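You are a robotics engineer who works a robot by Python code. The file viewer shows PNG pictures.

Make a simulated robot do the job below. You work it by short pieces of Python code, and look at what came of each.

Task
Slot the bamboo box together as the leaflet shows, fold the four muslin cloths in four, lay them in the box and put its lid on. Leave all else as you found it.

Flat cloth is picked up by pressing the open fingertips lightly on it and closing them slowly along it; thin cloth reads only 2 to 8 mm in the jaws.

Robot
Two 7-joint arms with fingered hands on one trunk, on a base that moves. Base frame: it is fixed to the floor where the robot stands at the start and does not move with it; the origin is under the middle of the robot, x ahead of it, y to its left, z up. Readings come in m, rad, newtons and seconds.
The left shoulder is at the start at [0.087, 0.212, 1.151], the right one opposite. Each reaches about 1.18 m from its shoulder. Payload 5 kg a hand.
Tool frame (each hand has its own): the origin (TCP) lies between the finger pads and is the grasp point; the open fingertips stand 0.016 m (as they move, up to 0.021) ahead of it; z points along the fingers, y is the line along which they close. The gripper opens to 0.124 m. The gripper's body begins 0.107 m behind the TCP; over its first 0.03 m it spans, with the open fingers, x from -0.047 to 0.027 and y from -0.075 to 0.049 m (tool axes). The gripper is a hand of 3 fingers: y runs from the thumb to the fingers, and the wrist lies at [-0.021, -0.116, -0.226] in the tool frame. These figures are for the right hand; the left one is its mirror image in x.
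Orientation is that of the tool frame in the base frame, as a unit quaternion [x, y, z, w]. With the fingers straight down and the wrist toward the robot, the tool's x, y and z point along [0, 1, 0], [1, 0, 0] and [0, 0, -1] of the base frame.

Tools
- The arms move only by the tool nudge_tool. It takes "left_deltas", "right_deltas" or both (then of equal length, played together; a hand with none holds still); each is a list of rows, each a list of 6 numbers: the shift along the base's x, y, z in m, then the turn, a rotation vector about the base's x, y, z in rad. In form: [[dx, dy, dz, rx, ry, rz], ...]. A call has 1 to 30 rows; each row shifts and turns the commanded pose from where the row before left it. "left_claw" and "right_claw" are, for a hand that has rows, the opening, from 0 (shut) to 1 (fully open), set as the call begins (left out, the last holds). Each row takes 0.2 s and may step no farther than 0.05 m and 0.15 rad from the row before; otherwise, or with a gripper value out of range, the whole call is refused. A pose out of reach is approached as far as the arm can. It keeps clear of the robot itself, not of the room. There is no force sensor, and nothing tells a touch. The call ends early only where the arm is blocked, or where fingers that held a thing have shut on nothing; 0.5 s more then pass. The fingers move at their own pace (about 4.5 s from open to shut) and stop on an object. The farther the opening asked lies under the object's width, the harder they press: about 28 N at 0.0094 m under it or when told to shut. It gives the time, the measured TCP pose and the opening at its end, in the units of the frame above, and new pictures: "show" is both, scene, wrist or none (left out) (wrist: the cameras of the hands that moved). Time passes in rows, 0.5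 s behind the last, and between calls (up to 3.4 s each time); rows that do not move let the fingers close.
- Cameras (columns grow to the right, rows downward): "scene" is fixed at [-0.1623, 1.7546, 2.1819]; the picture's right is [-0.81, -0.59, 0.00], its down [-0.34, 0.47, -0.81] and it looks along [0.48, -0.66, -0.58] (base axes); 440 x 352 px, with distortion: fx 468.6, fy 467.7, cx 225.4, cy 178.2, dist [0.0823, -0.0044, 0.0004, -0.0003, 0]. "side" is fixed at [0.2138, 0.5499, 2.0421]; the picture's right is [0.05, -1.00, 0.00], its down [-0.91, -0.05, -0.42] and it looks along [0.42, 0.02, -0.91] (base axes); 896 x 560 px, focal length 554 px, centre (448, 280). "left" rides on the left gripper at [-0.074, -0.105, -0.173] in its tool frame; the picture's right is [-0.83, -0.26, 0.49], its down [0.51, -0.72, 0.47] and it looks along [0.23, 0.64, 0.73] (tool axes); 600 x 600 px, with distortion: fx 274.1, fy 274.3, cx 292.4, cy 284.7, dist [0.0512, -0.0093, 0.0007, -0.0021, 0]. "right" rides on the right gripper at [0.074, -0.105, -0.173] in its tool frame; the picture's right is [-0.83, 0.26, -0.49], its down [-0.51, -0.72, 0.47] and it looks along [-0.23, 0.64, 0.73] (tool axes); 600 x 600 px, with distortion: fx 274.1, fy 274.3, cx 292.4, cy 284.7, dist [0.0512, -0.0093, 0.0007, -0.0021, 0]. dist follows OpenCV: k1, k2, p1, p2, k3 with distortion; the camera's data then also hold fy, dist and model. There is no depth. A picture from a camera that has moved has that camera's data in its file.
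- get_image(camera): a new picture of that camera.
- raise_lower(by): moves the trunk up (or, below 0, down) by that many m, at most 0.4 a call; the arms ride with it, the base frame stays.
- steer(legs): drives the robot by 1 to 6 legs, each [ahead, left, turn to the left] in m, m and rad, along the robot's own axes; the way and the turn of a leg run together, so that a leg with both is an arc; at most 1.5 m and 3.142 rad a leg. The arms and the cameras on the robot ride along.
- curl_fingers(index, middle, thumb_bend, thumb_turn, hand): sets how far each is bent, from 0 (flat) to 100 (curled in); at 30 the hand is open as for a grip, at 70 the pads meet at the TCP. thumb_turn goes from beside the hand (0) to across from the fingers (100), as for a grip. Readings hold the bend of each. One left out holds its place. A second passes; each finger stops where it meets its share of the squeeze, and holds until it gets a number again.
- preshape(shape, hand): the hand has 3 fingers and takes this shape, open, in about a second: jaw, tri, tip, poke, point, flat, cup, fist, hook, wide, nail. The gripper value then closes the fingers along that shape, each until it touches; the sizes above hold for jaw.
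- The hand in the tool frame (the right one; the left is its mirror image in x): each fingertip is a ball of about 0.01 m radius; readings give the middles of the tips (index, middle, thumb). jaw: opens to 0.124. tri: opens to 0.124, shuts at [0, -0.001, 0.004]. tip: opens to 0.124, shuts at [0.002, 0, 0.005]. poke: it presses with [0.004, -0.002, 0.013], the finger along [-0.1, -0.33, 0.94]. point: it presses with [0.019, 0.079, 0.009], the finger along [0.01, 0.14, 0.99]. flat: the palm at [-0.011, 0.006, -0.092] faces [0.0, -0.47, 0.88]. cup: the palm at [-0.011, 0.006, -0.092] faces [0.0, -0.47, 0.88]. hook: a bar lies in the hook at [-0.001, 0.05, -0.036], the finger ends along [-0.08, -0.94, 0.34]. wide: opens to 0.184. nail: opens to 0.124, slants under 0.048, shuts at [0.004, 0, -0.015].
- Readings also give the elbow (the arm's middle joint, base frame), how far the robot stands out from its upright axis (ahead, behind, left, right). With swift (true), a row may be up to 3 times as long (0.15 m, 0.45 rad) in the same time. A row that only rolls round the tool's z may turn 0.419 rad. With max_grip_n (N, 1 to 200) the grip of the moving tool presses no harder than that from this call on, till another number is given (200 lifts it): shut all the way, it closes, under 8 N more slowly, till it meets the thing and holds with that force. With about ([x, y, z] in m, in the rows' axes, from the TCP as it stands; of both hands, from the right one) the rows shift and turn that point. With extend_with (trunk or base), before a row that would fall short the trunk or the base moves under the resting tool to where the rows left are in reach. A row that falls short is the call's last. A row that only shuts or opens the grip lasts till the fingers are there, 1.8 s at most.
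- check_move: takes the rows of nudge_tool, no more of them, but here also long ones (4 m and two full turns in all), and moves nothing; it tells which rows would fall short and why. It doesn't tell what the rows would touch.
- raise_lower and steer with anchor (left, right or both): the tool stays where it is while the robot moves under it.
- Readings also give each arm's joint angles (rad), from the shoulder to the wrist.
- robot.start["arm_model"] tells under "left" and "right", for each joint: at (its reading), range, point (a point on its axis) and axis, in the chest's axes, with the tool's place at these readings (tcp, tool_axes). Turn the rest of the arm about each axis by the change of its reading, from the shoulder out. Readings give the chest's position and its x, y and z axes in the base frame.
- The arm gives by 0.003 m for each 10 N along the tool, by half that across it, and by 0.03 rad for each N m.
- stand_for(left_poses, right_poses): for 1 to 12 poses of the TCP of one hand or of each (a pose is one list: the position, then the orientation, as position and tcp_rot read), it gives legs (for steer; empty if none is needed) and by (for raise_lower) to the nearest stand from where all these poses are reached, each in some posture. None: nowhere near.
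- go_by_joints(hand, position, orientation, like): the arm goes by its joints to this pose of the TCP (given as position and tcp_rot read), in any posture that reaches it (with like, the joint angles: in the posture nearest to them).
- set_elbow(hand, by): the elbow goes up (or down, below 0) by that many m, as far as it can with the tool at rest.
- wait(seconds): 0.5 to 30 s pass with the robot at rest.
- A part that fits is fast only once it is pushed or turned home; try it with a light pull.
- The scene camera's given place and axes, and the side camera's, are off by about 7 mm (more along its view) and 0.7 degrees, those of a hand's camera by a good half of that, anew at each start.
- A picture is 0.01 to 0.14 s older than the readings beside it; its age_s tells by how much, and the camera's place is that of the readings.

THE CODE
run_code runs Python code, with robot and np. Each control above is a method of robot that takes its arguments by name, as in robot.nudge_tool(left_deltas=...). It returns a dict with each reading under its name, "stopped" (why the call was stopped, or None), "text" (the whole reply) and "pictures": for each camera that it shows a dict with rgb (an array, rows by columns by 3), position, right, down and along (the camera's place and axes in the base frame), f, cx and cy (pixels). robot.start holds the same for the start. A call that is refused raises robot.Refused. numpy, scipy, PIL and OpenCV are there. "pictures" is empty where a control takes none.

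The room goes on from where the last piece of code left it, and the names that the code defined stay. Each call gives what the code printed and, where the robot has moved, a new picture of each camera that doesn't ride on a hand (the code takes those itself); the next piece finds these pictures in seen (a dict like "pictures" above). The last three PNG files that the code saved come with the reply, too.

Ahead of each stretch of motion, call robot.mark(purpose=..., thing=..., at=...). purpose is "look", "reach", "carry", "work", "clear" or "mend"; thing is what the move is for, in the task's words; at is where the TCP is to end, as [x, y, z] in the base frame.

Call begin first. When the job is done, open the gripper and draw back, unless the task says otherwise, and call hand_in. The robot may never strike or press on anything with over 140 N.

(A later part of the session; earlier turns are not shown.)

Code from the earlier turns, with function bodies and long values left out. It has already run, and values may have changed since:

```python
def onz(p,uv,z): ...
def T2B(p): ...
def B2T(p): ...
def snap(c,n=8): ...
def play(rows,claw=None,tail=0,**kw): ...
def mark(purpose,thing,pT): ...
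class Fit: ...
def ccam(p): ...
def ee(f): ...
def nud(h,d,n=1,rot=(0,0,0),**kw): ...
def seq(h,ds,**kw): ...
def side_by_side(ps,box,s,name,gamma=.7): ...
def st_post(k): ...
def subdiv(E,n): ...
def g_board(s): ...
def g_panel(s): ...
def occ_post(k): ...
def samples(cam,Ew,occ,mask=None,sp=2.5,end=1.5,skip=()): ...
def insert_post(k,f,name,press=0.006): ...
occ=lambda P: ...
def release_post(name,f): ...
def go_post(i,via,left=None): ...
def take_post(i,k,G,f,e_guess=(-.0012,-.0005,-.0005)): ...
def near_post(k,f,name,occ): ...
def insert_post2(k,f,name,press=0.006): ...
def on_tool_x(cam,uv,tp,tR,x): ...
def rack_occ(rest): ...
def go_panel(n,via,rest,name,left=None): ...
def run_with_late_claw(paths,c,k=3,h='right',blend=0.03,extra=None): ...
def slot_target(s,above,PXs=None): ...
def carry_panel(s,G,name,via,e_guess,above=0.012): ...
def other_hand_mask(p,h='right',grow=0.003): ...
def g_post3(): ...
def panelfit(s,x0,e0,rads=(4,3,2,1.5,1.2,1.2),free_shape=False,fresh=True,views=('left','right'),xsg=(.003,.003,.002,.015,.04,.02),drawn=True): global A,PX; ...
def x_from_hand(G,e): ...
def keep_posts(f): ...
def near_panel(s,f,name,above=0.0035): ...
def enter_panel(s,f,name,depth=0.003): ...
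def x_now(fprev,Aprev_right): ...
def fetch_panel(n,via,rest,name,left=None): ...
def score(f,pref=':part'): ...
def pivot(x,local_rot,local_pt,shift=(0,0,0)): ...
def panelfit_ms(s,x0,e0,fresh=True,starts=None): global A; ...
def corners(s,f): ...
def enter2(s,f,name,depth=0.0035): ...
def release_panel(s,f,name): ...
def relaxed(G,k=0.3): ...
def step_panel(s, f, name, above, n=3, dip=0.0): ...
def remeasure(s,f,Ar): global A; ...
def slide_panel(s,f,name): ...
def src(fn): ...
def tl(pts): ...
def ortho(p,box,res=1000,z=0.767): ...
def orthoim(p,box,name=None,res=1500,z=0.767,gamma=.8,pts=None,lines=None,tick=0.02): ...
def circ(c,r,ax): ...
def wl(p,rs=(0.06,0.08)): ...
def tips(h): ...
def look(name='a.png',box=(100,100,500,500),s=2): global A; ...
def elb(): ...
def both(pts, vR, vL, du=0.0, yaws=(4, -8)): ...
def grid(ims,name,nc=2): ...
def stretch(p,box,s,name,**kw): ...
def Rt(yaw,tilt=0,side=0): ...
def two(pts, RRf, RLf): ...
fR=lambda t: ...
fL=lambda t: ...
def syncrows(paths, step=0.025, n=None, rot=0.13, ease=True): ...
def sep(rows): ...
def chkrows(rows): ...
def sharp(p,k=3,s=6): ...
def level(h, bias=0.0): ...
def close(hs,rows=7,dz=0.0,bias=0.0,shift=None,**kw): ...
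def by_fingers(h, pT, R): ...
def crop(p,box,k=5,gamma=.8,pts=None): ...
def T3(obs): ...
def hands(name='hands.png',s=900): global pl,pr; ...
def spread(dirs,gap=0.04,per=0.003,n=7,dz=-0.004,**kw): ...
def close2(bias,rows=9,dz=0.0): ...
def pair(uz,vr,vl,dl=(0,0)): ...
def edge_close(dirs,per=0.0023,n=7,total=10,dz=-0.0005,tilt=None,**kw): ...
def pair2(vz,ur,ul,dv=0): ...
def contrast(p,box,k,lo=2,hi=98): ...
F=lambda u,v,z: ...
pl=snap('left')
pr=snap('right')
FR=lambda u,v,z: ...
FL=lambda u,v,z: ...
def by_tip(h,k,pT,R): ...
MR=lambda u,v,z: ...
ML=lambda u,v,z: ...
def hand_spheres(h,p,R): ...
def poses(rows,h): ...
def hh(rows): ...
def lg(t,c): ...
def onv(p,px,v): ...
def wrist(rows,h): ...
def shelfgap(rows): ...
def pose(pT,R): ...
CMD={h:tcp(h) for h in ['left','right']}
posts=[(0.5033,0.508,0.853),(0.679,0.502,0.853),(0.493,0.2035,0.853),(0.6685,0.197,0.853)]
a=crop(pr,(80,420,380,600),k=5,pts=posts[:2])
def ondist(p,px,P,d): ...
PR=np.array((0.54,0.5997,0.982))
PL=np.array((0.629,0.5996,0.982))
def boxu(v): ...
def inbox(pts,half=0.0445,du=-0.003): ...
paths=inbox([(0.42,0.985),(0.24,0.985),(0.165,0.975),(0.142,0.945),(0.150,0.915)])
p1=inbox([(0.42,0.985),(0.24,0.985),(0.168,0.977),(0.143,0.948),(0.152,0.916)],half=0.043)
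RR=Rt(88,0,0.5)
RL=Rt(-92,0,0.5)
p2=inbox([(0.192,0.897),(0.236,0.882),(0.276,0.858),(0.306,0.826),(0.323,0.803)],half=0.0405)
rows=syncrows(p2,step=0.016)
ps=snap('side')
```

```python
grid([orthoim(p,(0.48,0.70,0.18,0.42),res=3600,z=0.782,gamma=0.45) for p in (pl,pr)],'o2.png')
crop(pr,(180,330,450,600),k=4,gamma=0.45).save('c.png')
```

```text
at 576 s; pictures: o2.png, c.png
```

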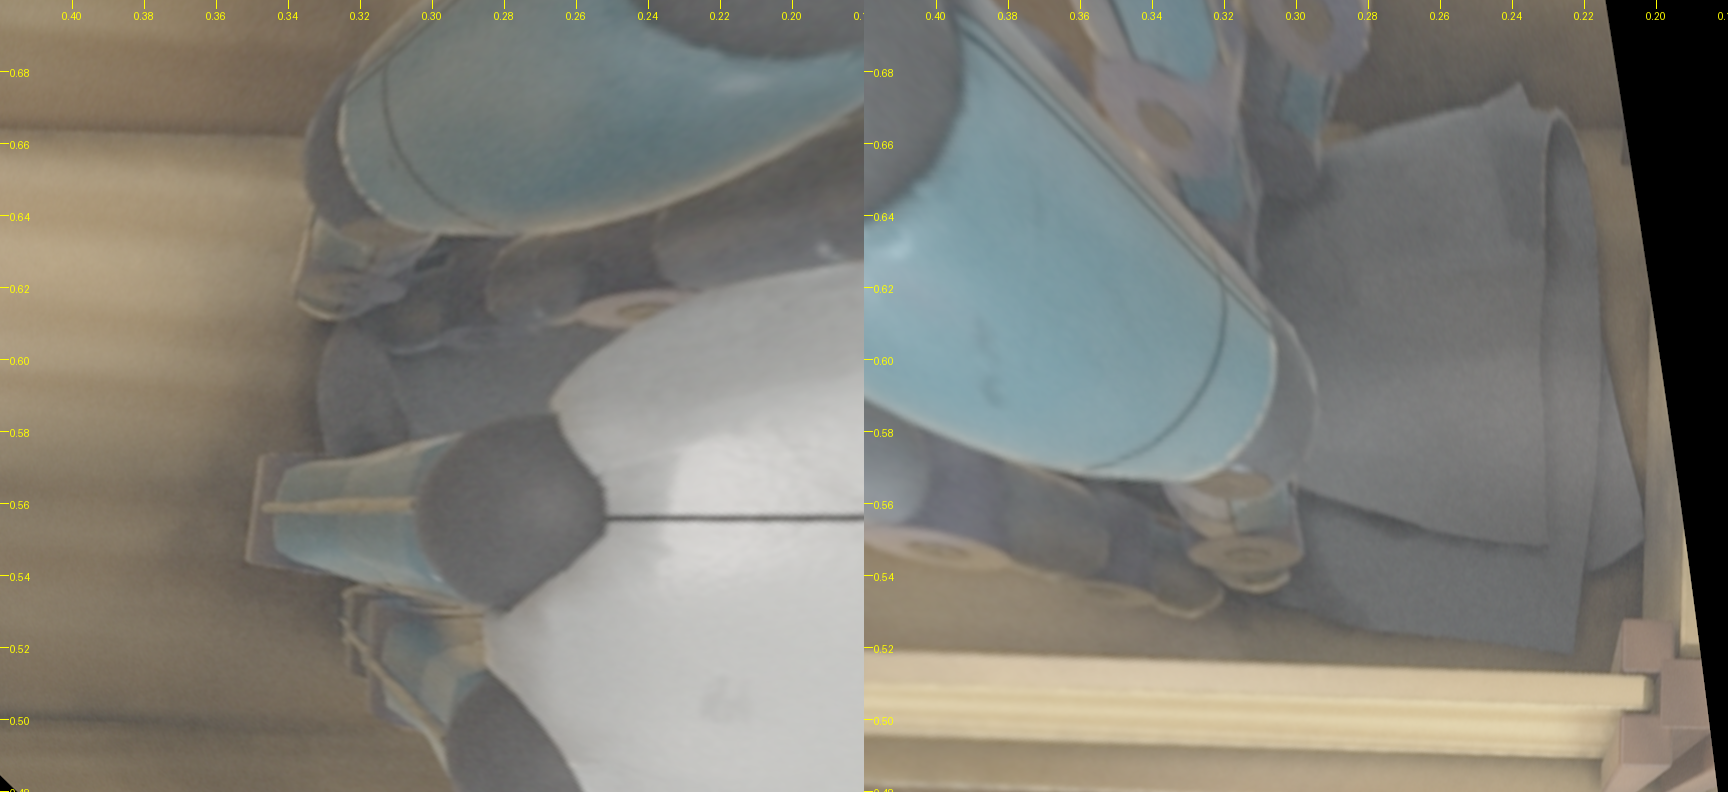

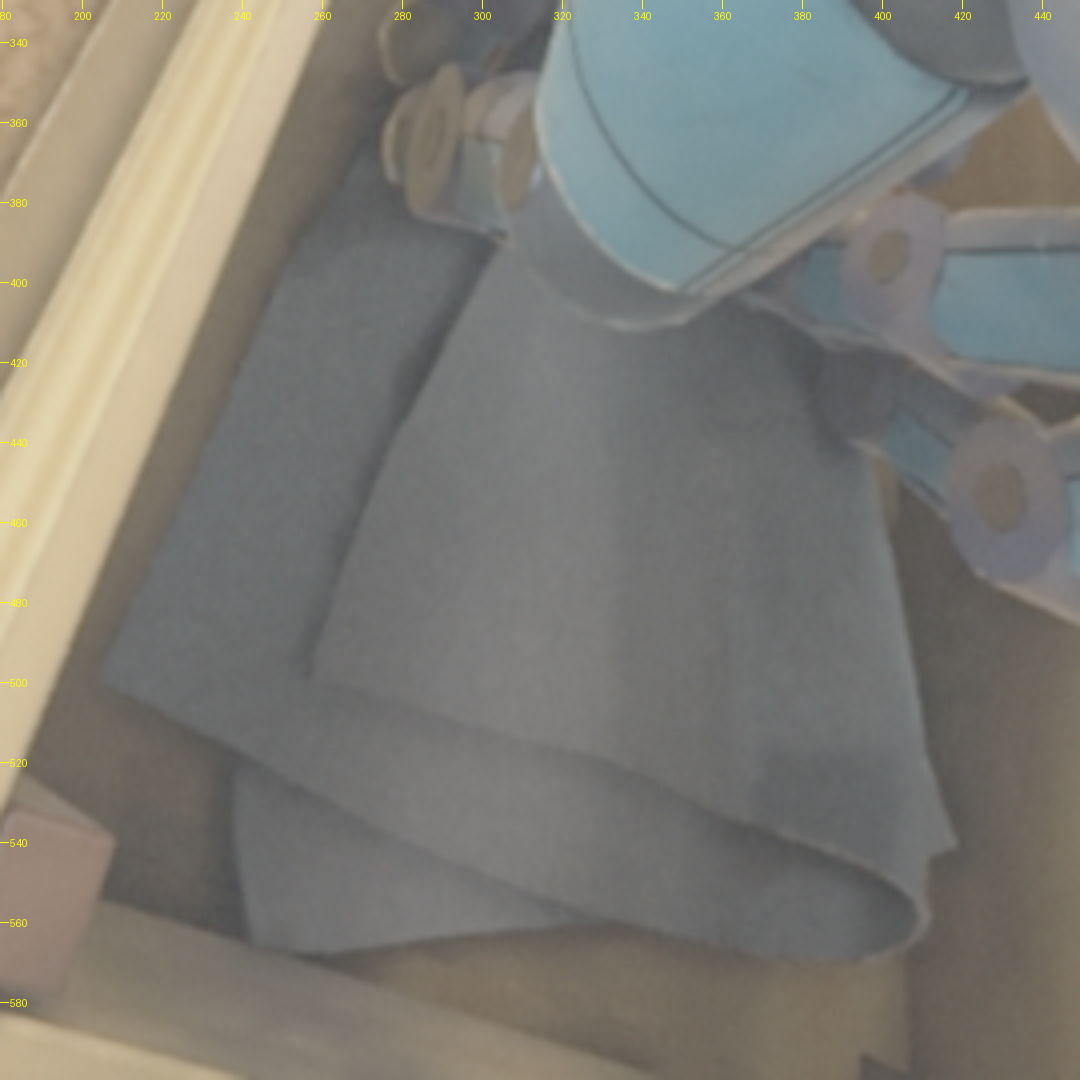

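```python
mark('clear','grey muslin cloth',(0.542,0.35,0.797))
seq2=lambda d,n: {h:np.tile(np.r_[T2B(np.array(d)/n),0,0,0],(n,1)) for h in CMD}
play(seq2((0,0.005,-0.004),2))
spread({'right':(0.0,1),'left':(0.05,1)},gap=0.04,per=0.003,n=7,dz=-0.0015)
hands()
grid([orthoim(p,(0.48,0.70,0.18,0.42),res=3600,z=0.782,gamma=0.45) for p in (pl,pr)],'o2.png')
```

```text
left uvz [0.6223 0.3281 0.8003] meas-cmd mm [-0.2  0.1  1.3] deg [-0.13  0.17  0.02] gap 0.0 t 577.0
right uvz [0.5409 0.3277 0.799 ] meas-cmd mm [-0.6 -0.3  0. ] deg [ 0.02 -0.16  0.02] gap 0.0 t 577.0
right uvz [0.5416 0.3491 0.7981] meas-cmd mm [0.1 0.1 0.6] deg [ 0.02 -0.16  0.02] gap 0.0398 t 578.9
left uvz [0.6239 0.3489 0.7982] meas-cmd mm [ 0.4 -0.   0.7] deg [-0.13  0.17  0.02] gap 0.041 t 578.9
right [[0.5339, 0.3782, 0.7932], [0.558, 0.3777, 0.7924], [0.5391, 0.3184, 0.795]]
left [[0.6147, 0.3197, 0.7938], [0.6389, 0.3185, 0.7932], [0.6254, 0.3799, 0.7936]]
at 579 s; pictures: scene, side, hands.png, o2.png
```

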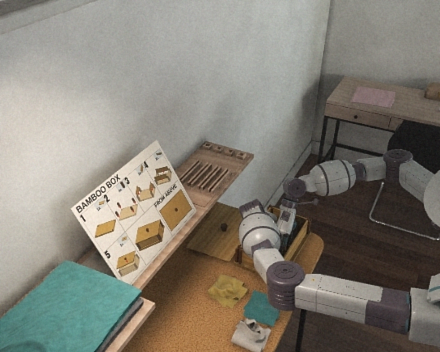

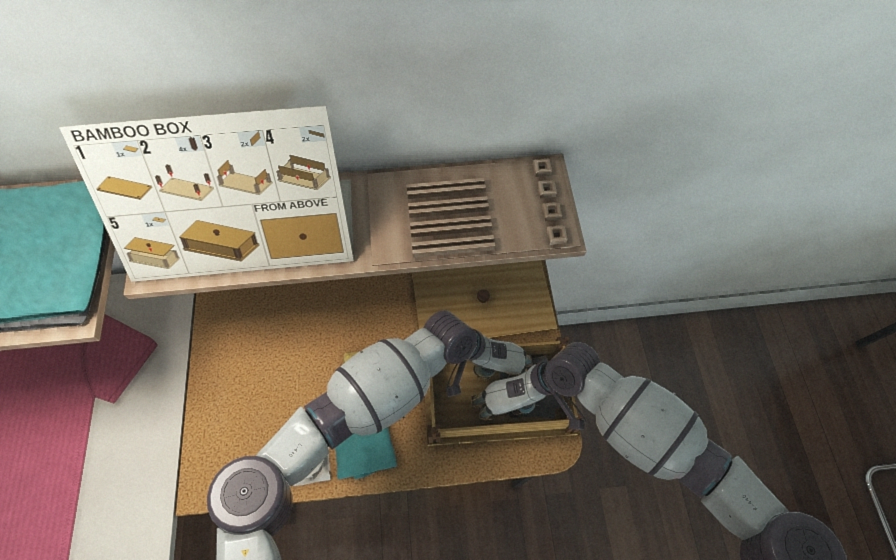

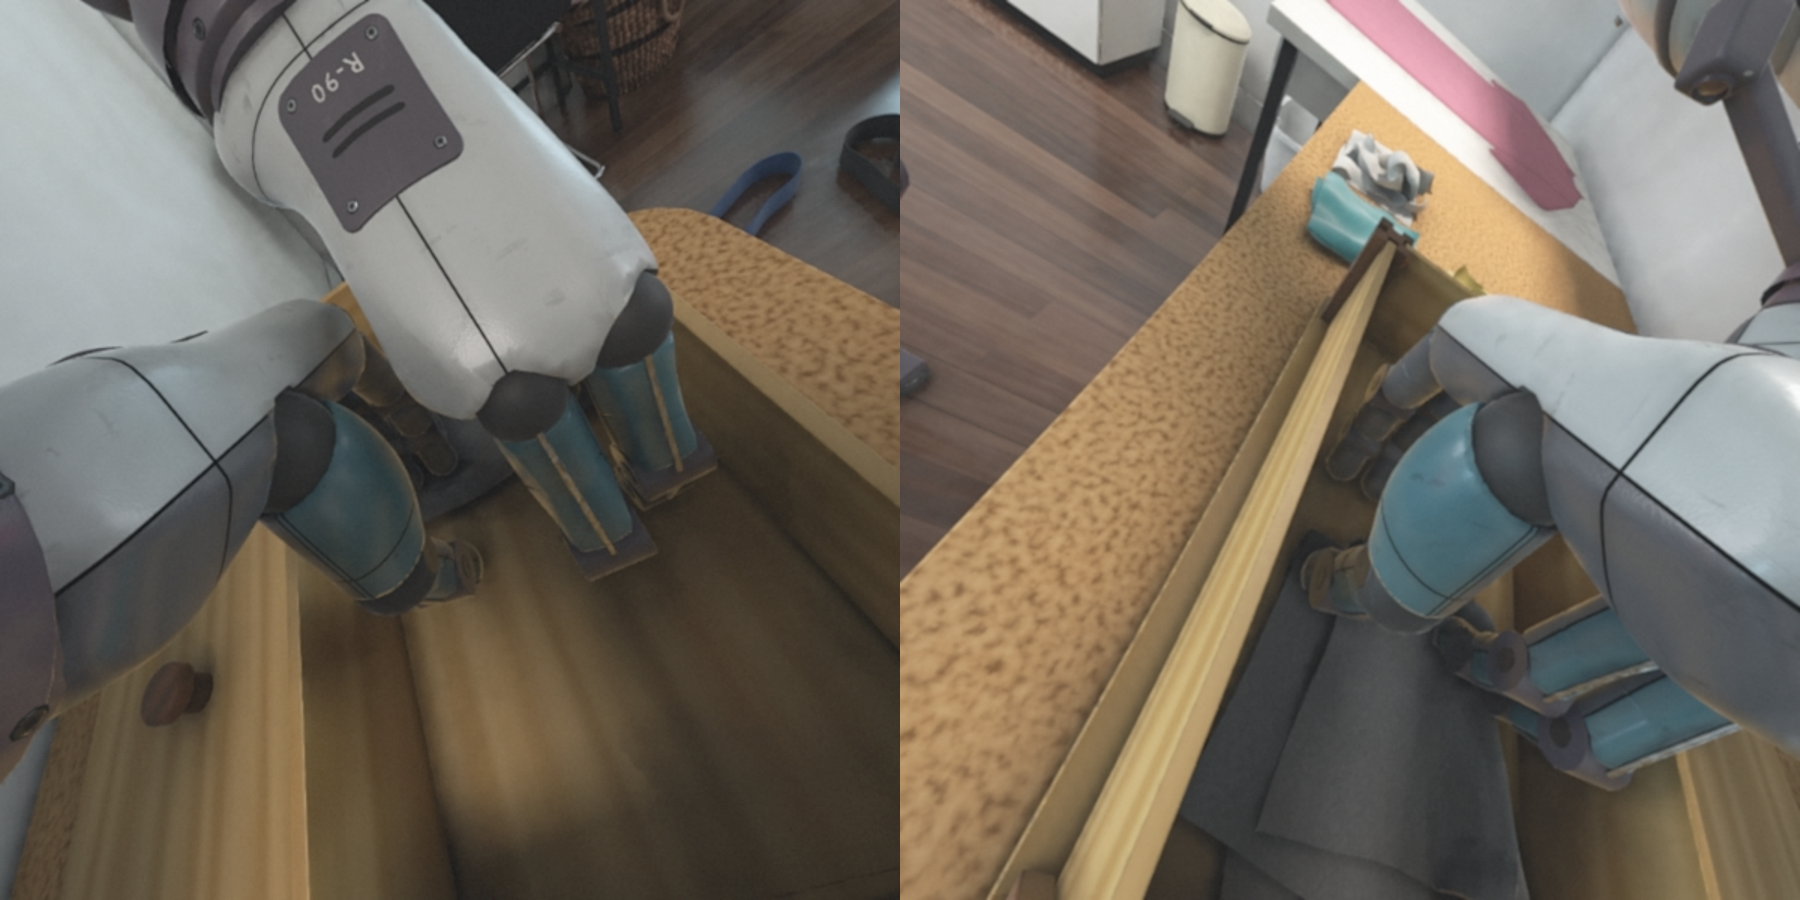

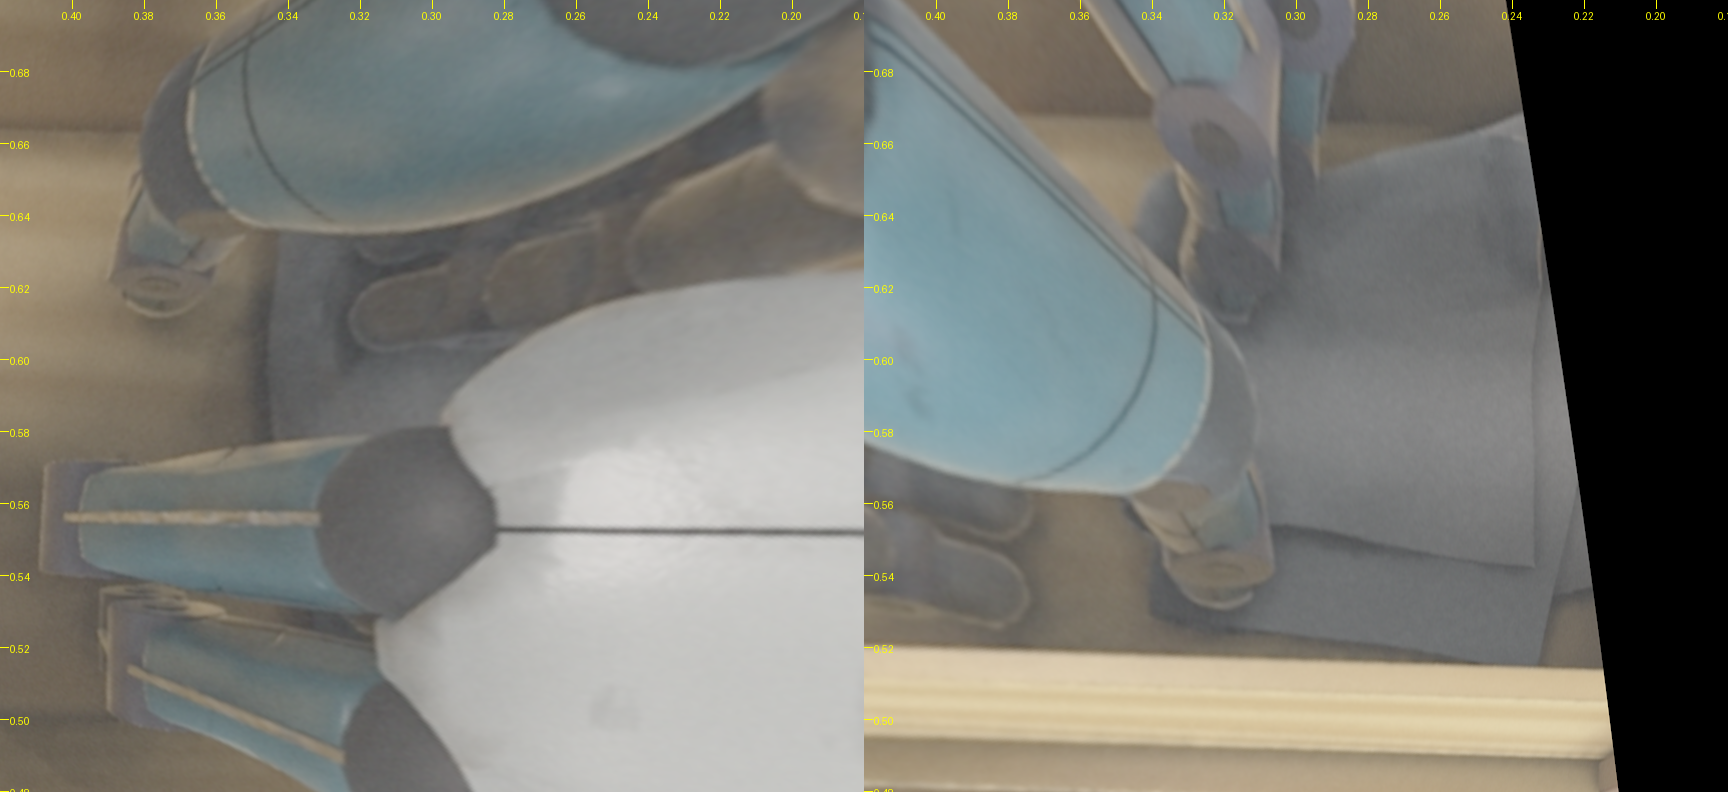

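```python
pr0=B2T(CMD['right'][0]); pl0=B2T(CMD['left'][0])
R0,L0=RR,RL; RR=Rt(90,-0.8,-2); RL=Rt(-90,2.2,-2)
paths={'right':[(pr0+[0,0.003,0.04],R0),((0.542,0.385,0.885),R0),((0.52,0.50,0.91),RR),((0.47,0.72,0.885),RR),((0.452,0.845,0.845),RR)],
       'left':[(pl0+[0,0.003,0.04],L0),((0.624,0.385,0.885),L0),((0.602,0.50,0.91),RL),((0.552,0.72,0.885),RL),((0.534,0.845,0.845),RL)]}
rows=syncrows(paths,step=0.04); print(hh(rows).min(),shelfgap(rows)); assert chkrows(rows)
mark('reach','white muslin cloth',(0.452,0.845,0.845))
play(rows,claw={'left':0.036/0.124,'right':0.036/0.124}); elb(); ps=snap('side'); hands()
grid([orthoim(p,(0.40,0.60,0.72,0.92),res=4400,z=0.77) for p in (pl,pr)],'o2.png')
```

```text
0.016 {'right': [np.float64(0.158), np.float64(0.342)], 'left': [np.float64(0.072), np.float64(0.1)]}
16 rows ok
right uvz [0.4522 0.8451 0.8454] meas-cmd mm [0.2 0.1 0.4] deg [ 0.18 -0.02  0.08] gap 0.0335 t 582.7
left uvz [0.5342 0.8451 0.8454] meas-cmd mm [0.2 0.1 0.4] deg [ 0.05 -0.11 -0.1 ] gap 0.0367 t 582.7
elbows [0.168  1.164  1.1191] [0.3856 0.2971 1.1069]
at 583 s; pictures: scene, side, hands.png, o2.png
```

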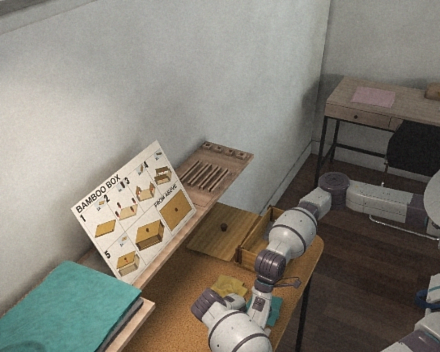

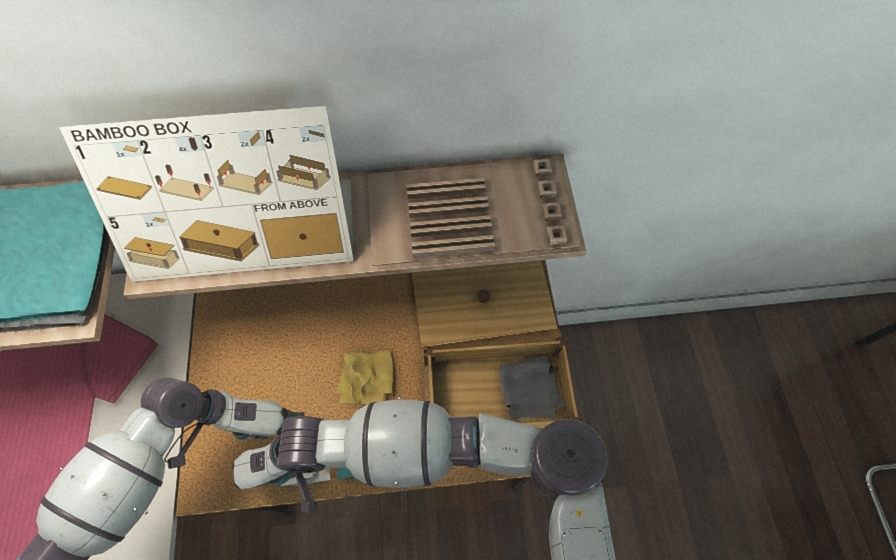

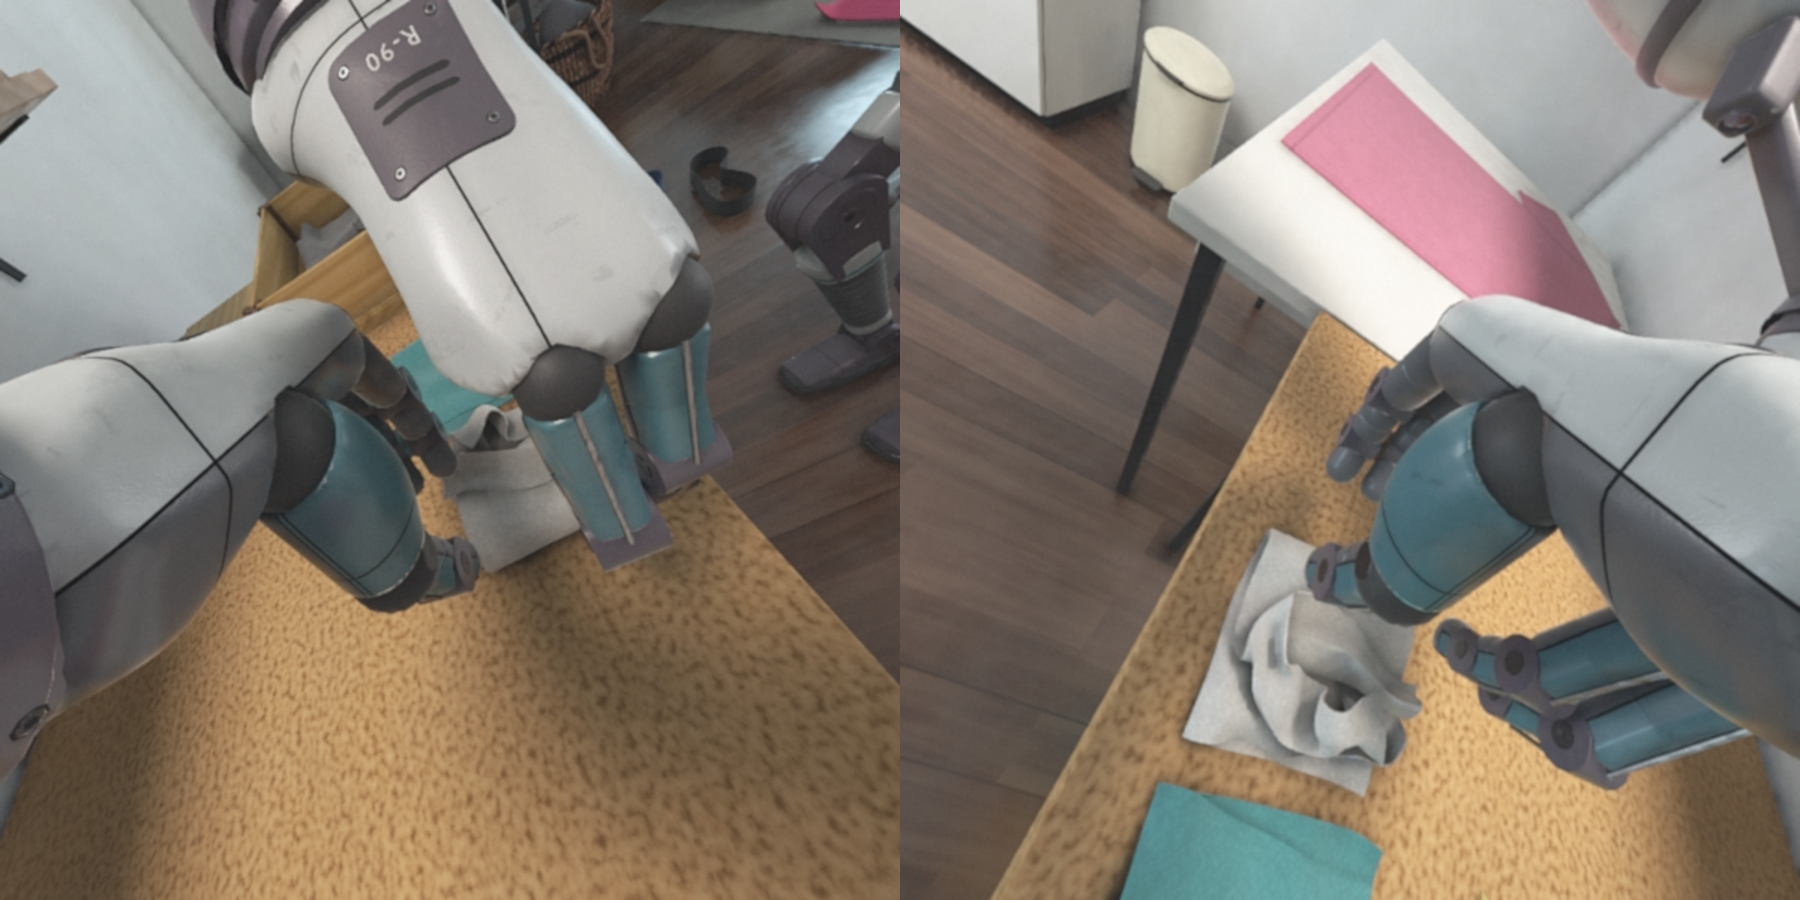

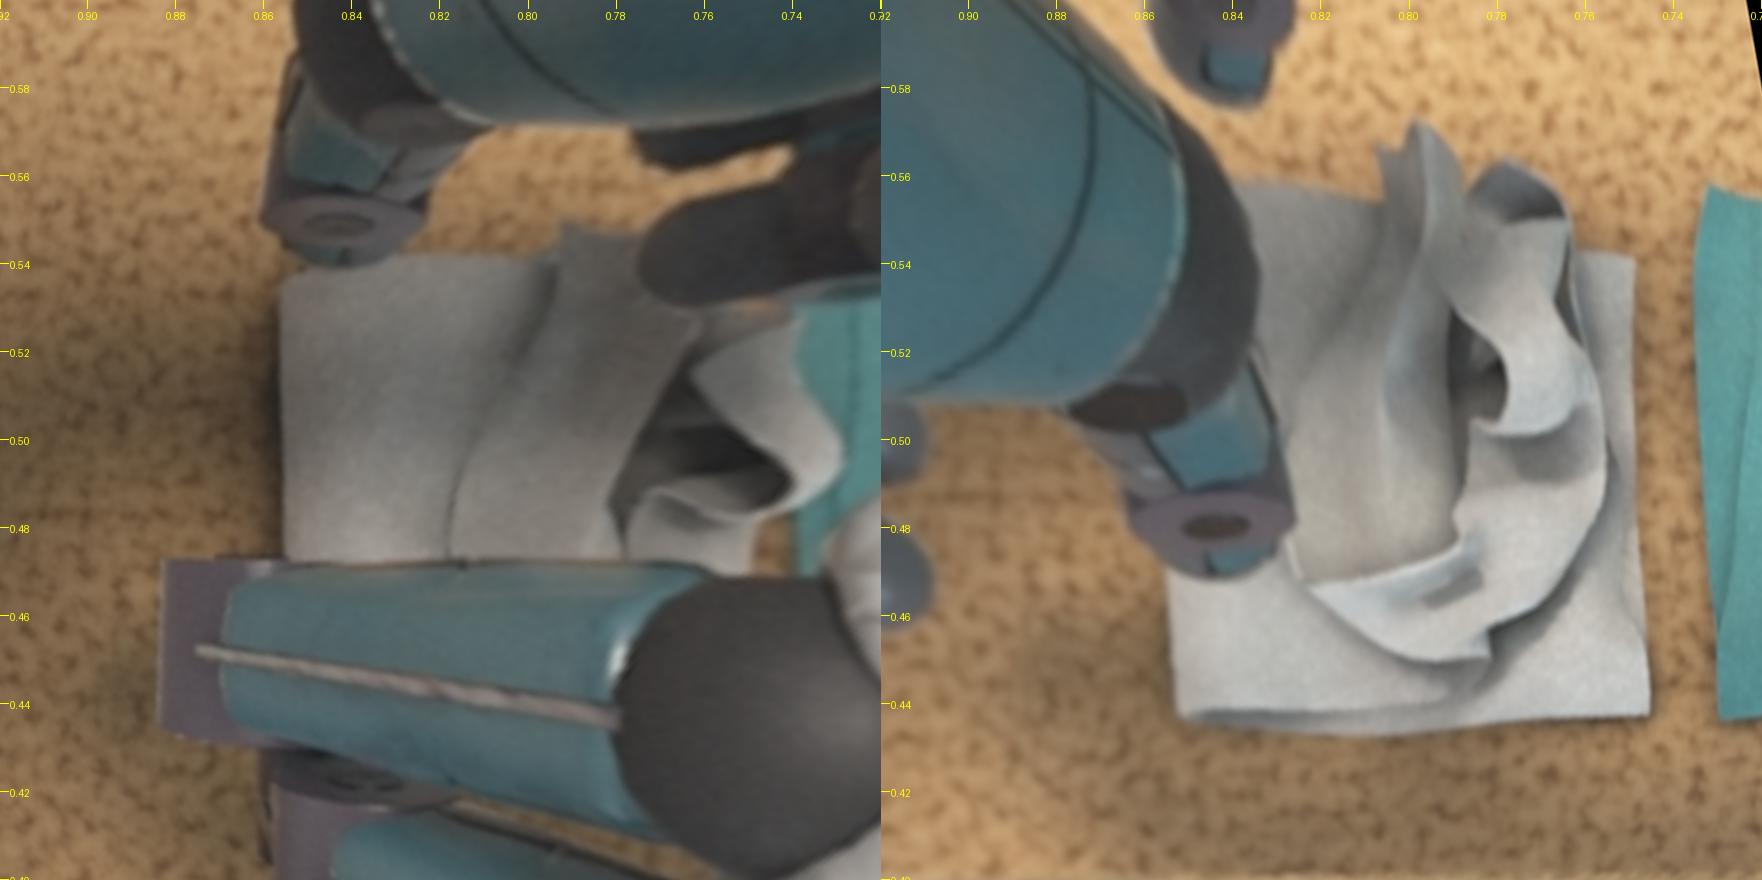

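```python
ims=[crop(lg(473.2,'left'),(420,160,600,380),k=4),crop(lg(487.1,'left'),(420,90,600,310),k=4),crop(lg(497.8,'left'),(420,130,600,350),k=4)]
grid(ims,'c.png',nc=3)
grid([crop(pl,(270,250,410,400),k=6),crop(pr,(180,340,360,540),k=5).resize((840,900))],'d.png')
```

```text
at 583 s; pictures: d.png
```

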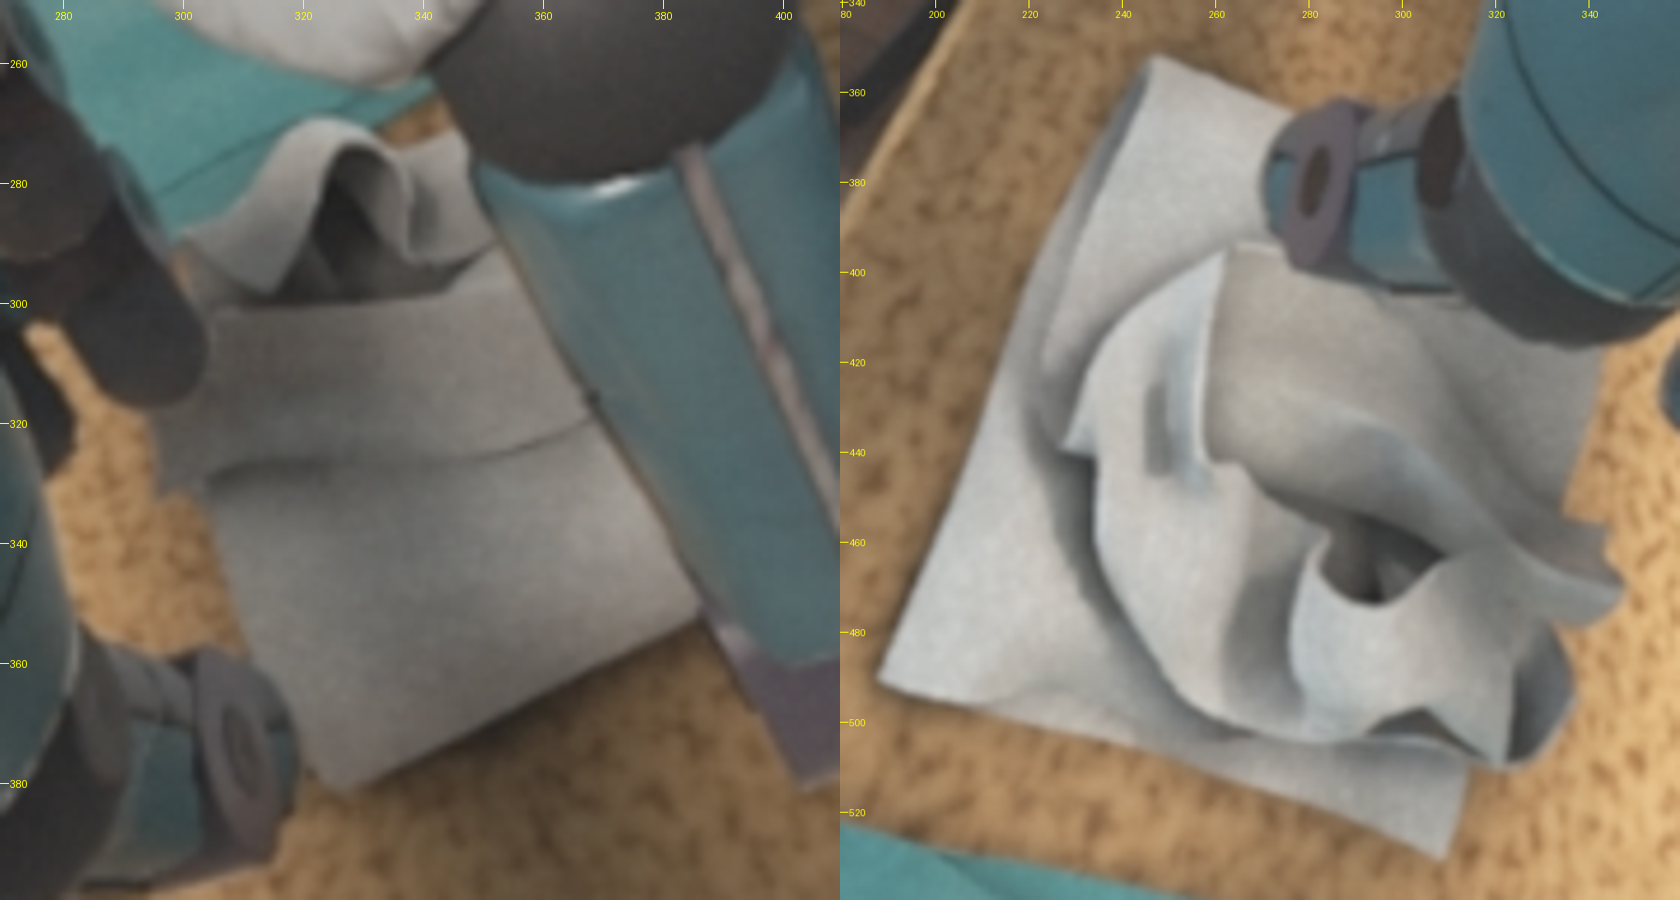

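View /tmp/c.png

```text
The path /tmp/c.png does not exist. Please provide a valid path.
```

```python
import os; print(os.getcwd())
grid(ims,'k1.png',nc=3)
ims2=[crop(lg(t,'left'),(180,170,440,430),k=3) for t in (426.9,433.6)]
grid(ims2,'k2.png')
```

```text
/workdir/runs/start0
at 583 s; pictures: k2.png
```

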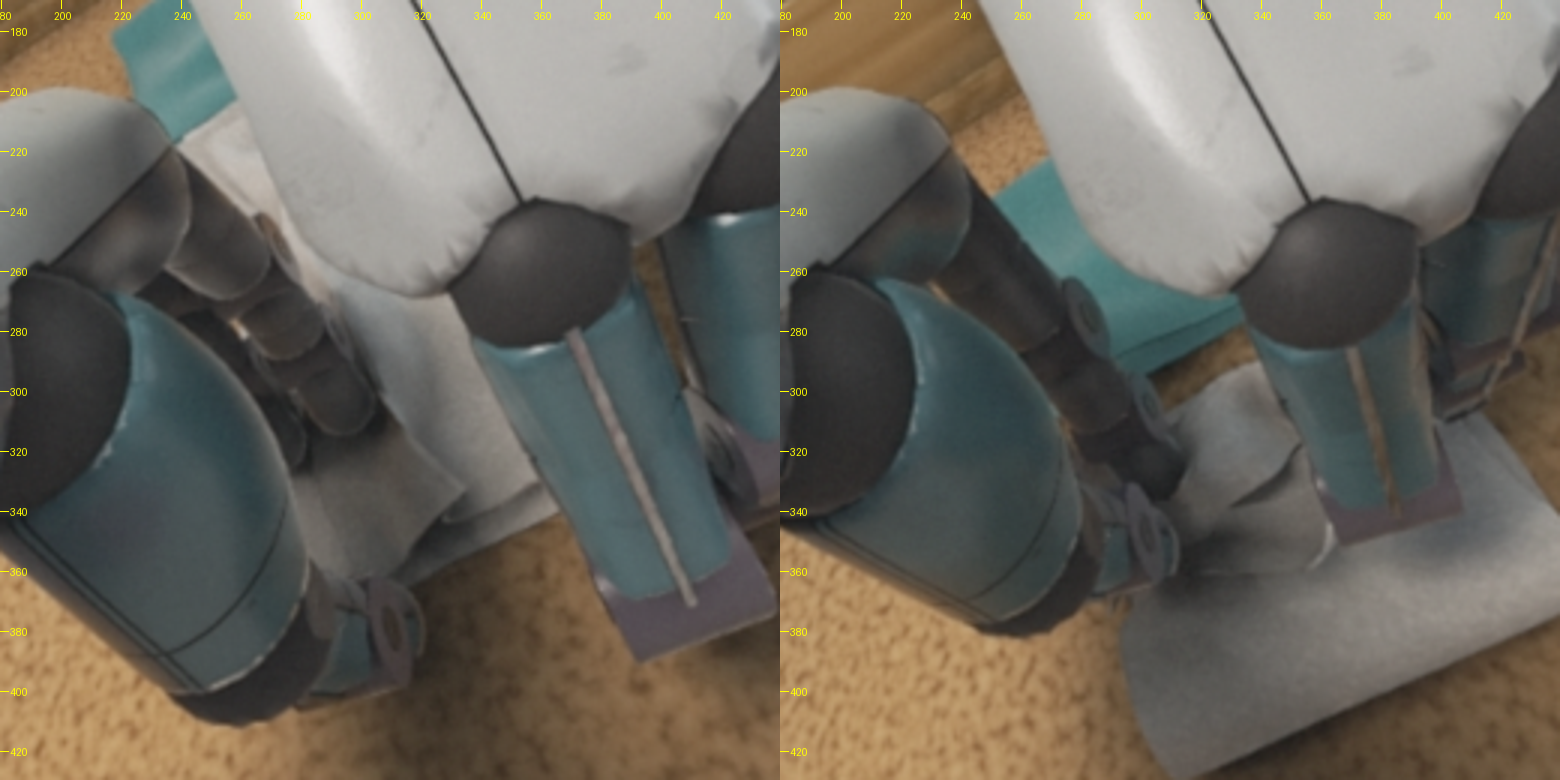

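```python
grid([i.resize((600,733)) for i in ims],'k3.png',nc=3)
```

```text
at 583 s; pictures: k3.png
```

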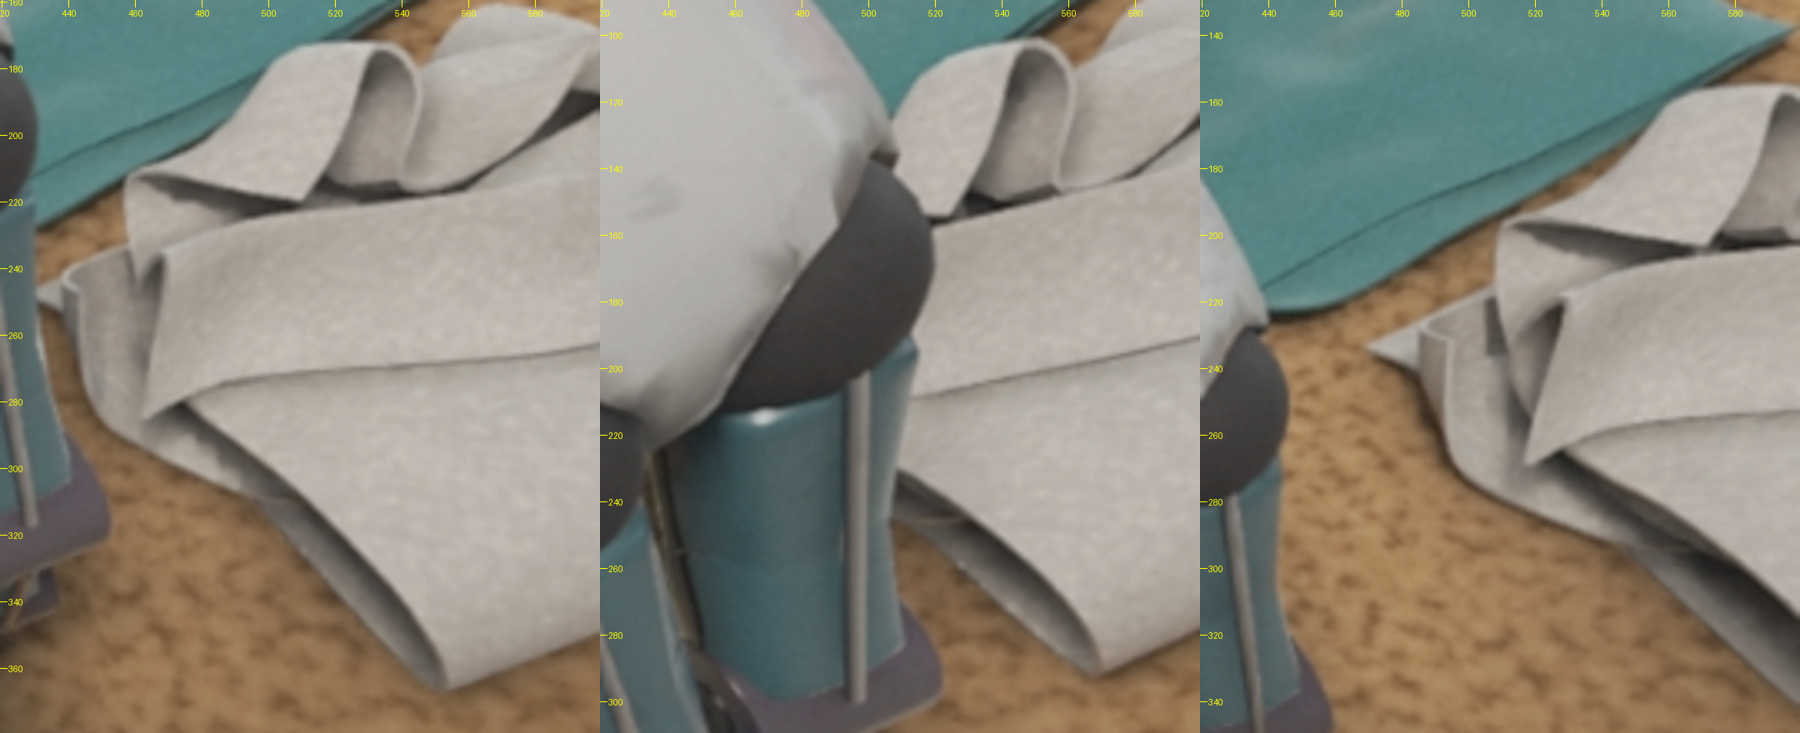

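```python
RR=Rt(90,-2.5,-3.5); RL=Rt(-90,4.5,-3.5)
paths={'right':[((0.449,0.847,0.81),RR),((0.449,0.8435,0.792),RR),((0.449,0.842,0.7783),RR)],
       'left':[((0.519,0.847,0.81),RL),((0.517,0.8445,0.792),RL),((0.517,0.8435,0.7775),RL)]}
rows=syncrows(paths,step=0.014); print(hh(rows),shelfgap(rows)); assert chkrows(rows)
mark('reach','white muslin cloth',(0.449,0.842,0.7783))
play(rows,claw={'left':0.029/0.124,'right':0.029/0.124}); print(tips('right'),tips('left')); hands()
grid([crop(pl,(250,240,410,400),k=6),crop(pr,(200,270,360,430),k=6)],'c.png')
```

```text
[0.024 0.022 0.02  0.019 0.018 0.018 0.018] {'right': [np.float64(0.255), np.float64(0.342)], 'left': [np.float64(0.158), np.float64(0.101)]}
7 rows ok
right uvz [0.4484 0.8425 0.781 ] meas-cmd mm [-0.6  0.5  2.7] deg [0.15 0.13 0.14] gap 0.0292 t 584.6
left uvz [0.5166 0.8427 0.7806] meas-cmd mm [-0.4 -0.8  3.1] deg [-0.17 -0.02 -0.1 ] gap 0.0283 t 584.6
[[0.4393 0.8666 0.7739]
 [0.4628 0.8669 0.7761]
 [0.4482 0.8178 0.7771]] [[0.5078 0.817  0.7785]
 [0.532  0.8184 0.7772]
 [0.5168 0.8675 0.7746]]
at 585 s; pictures: scene, side, hands.png, c.png
```

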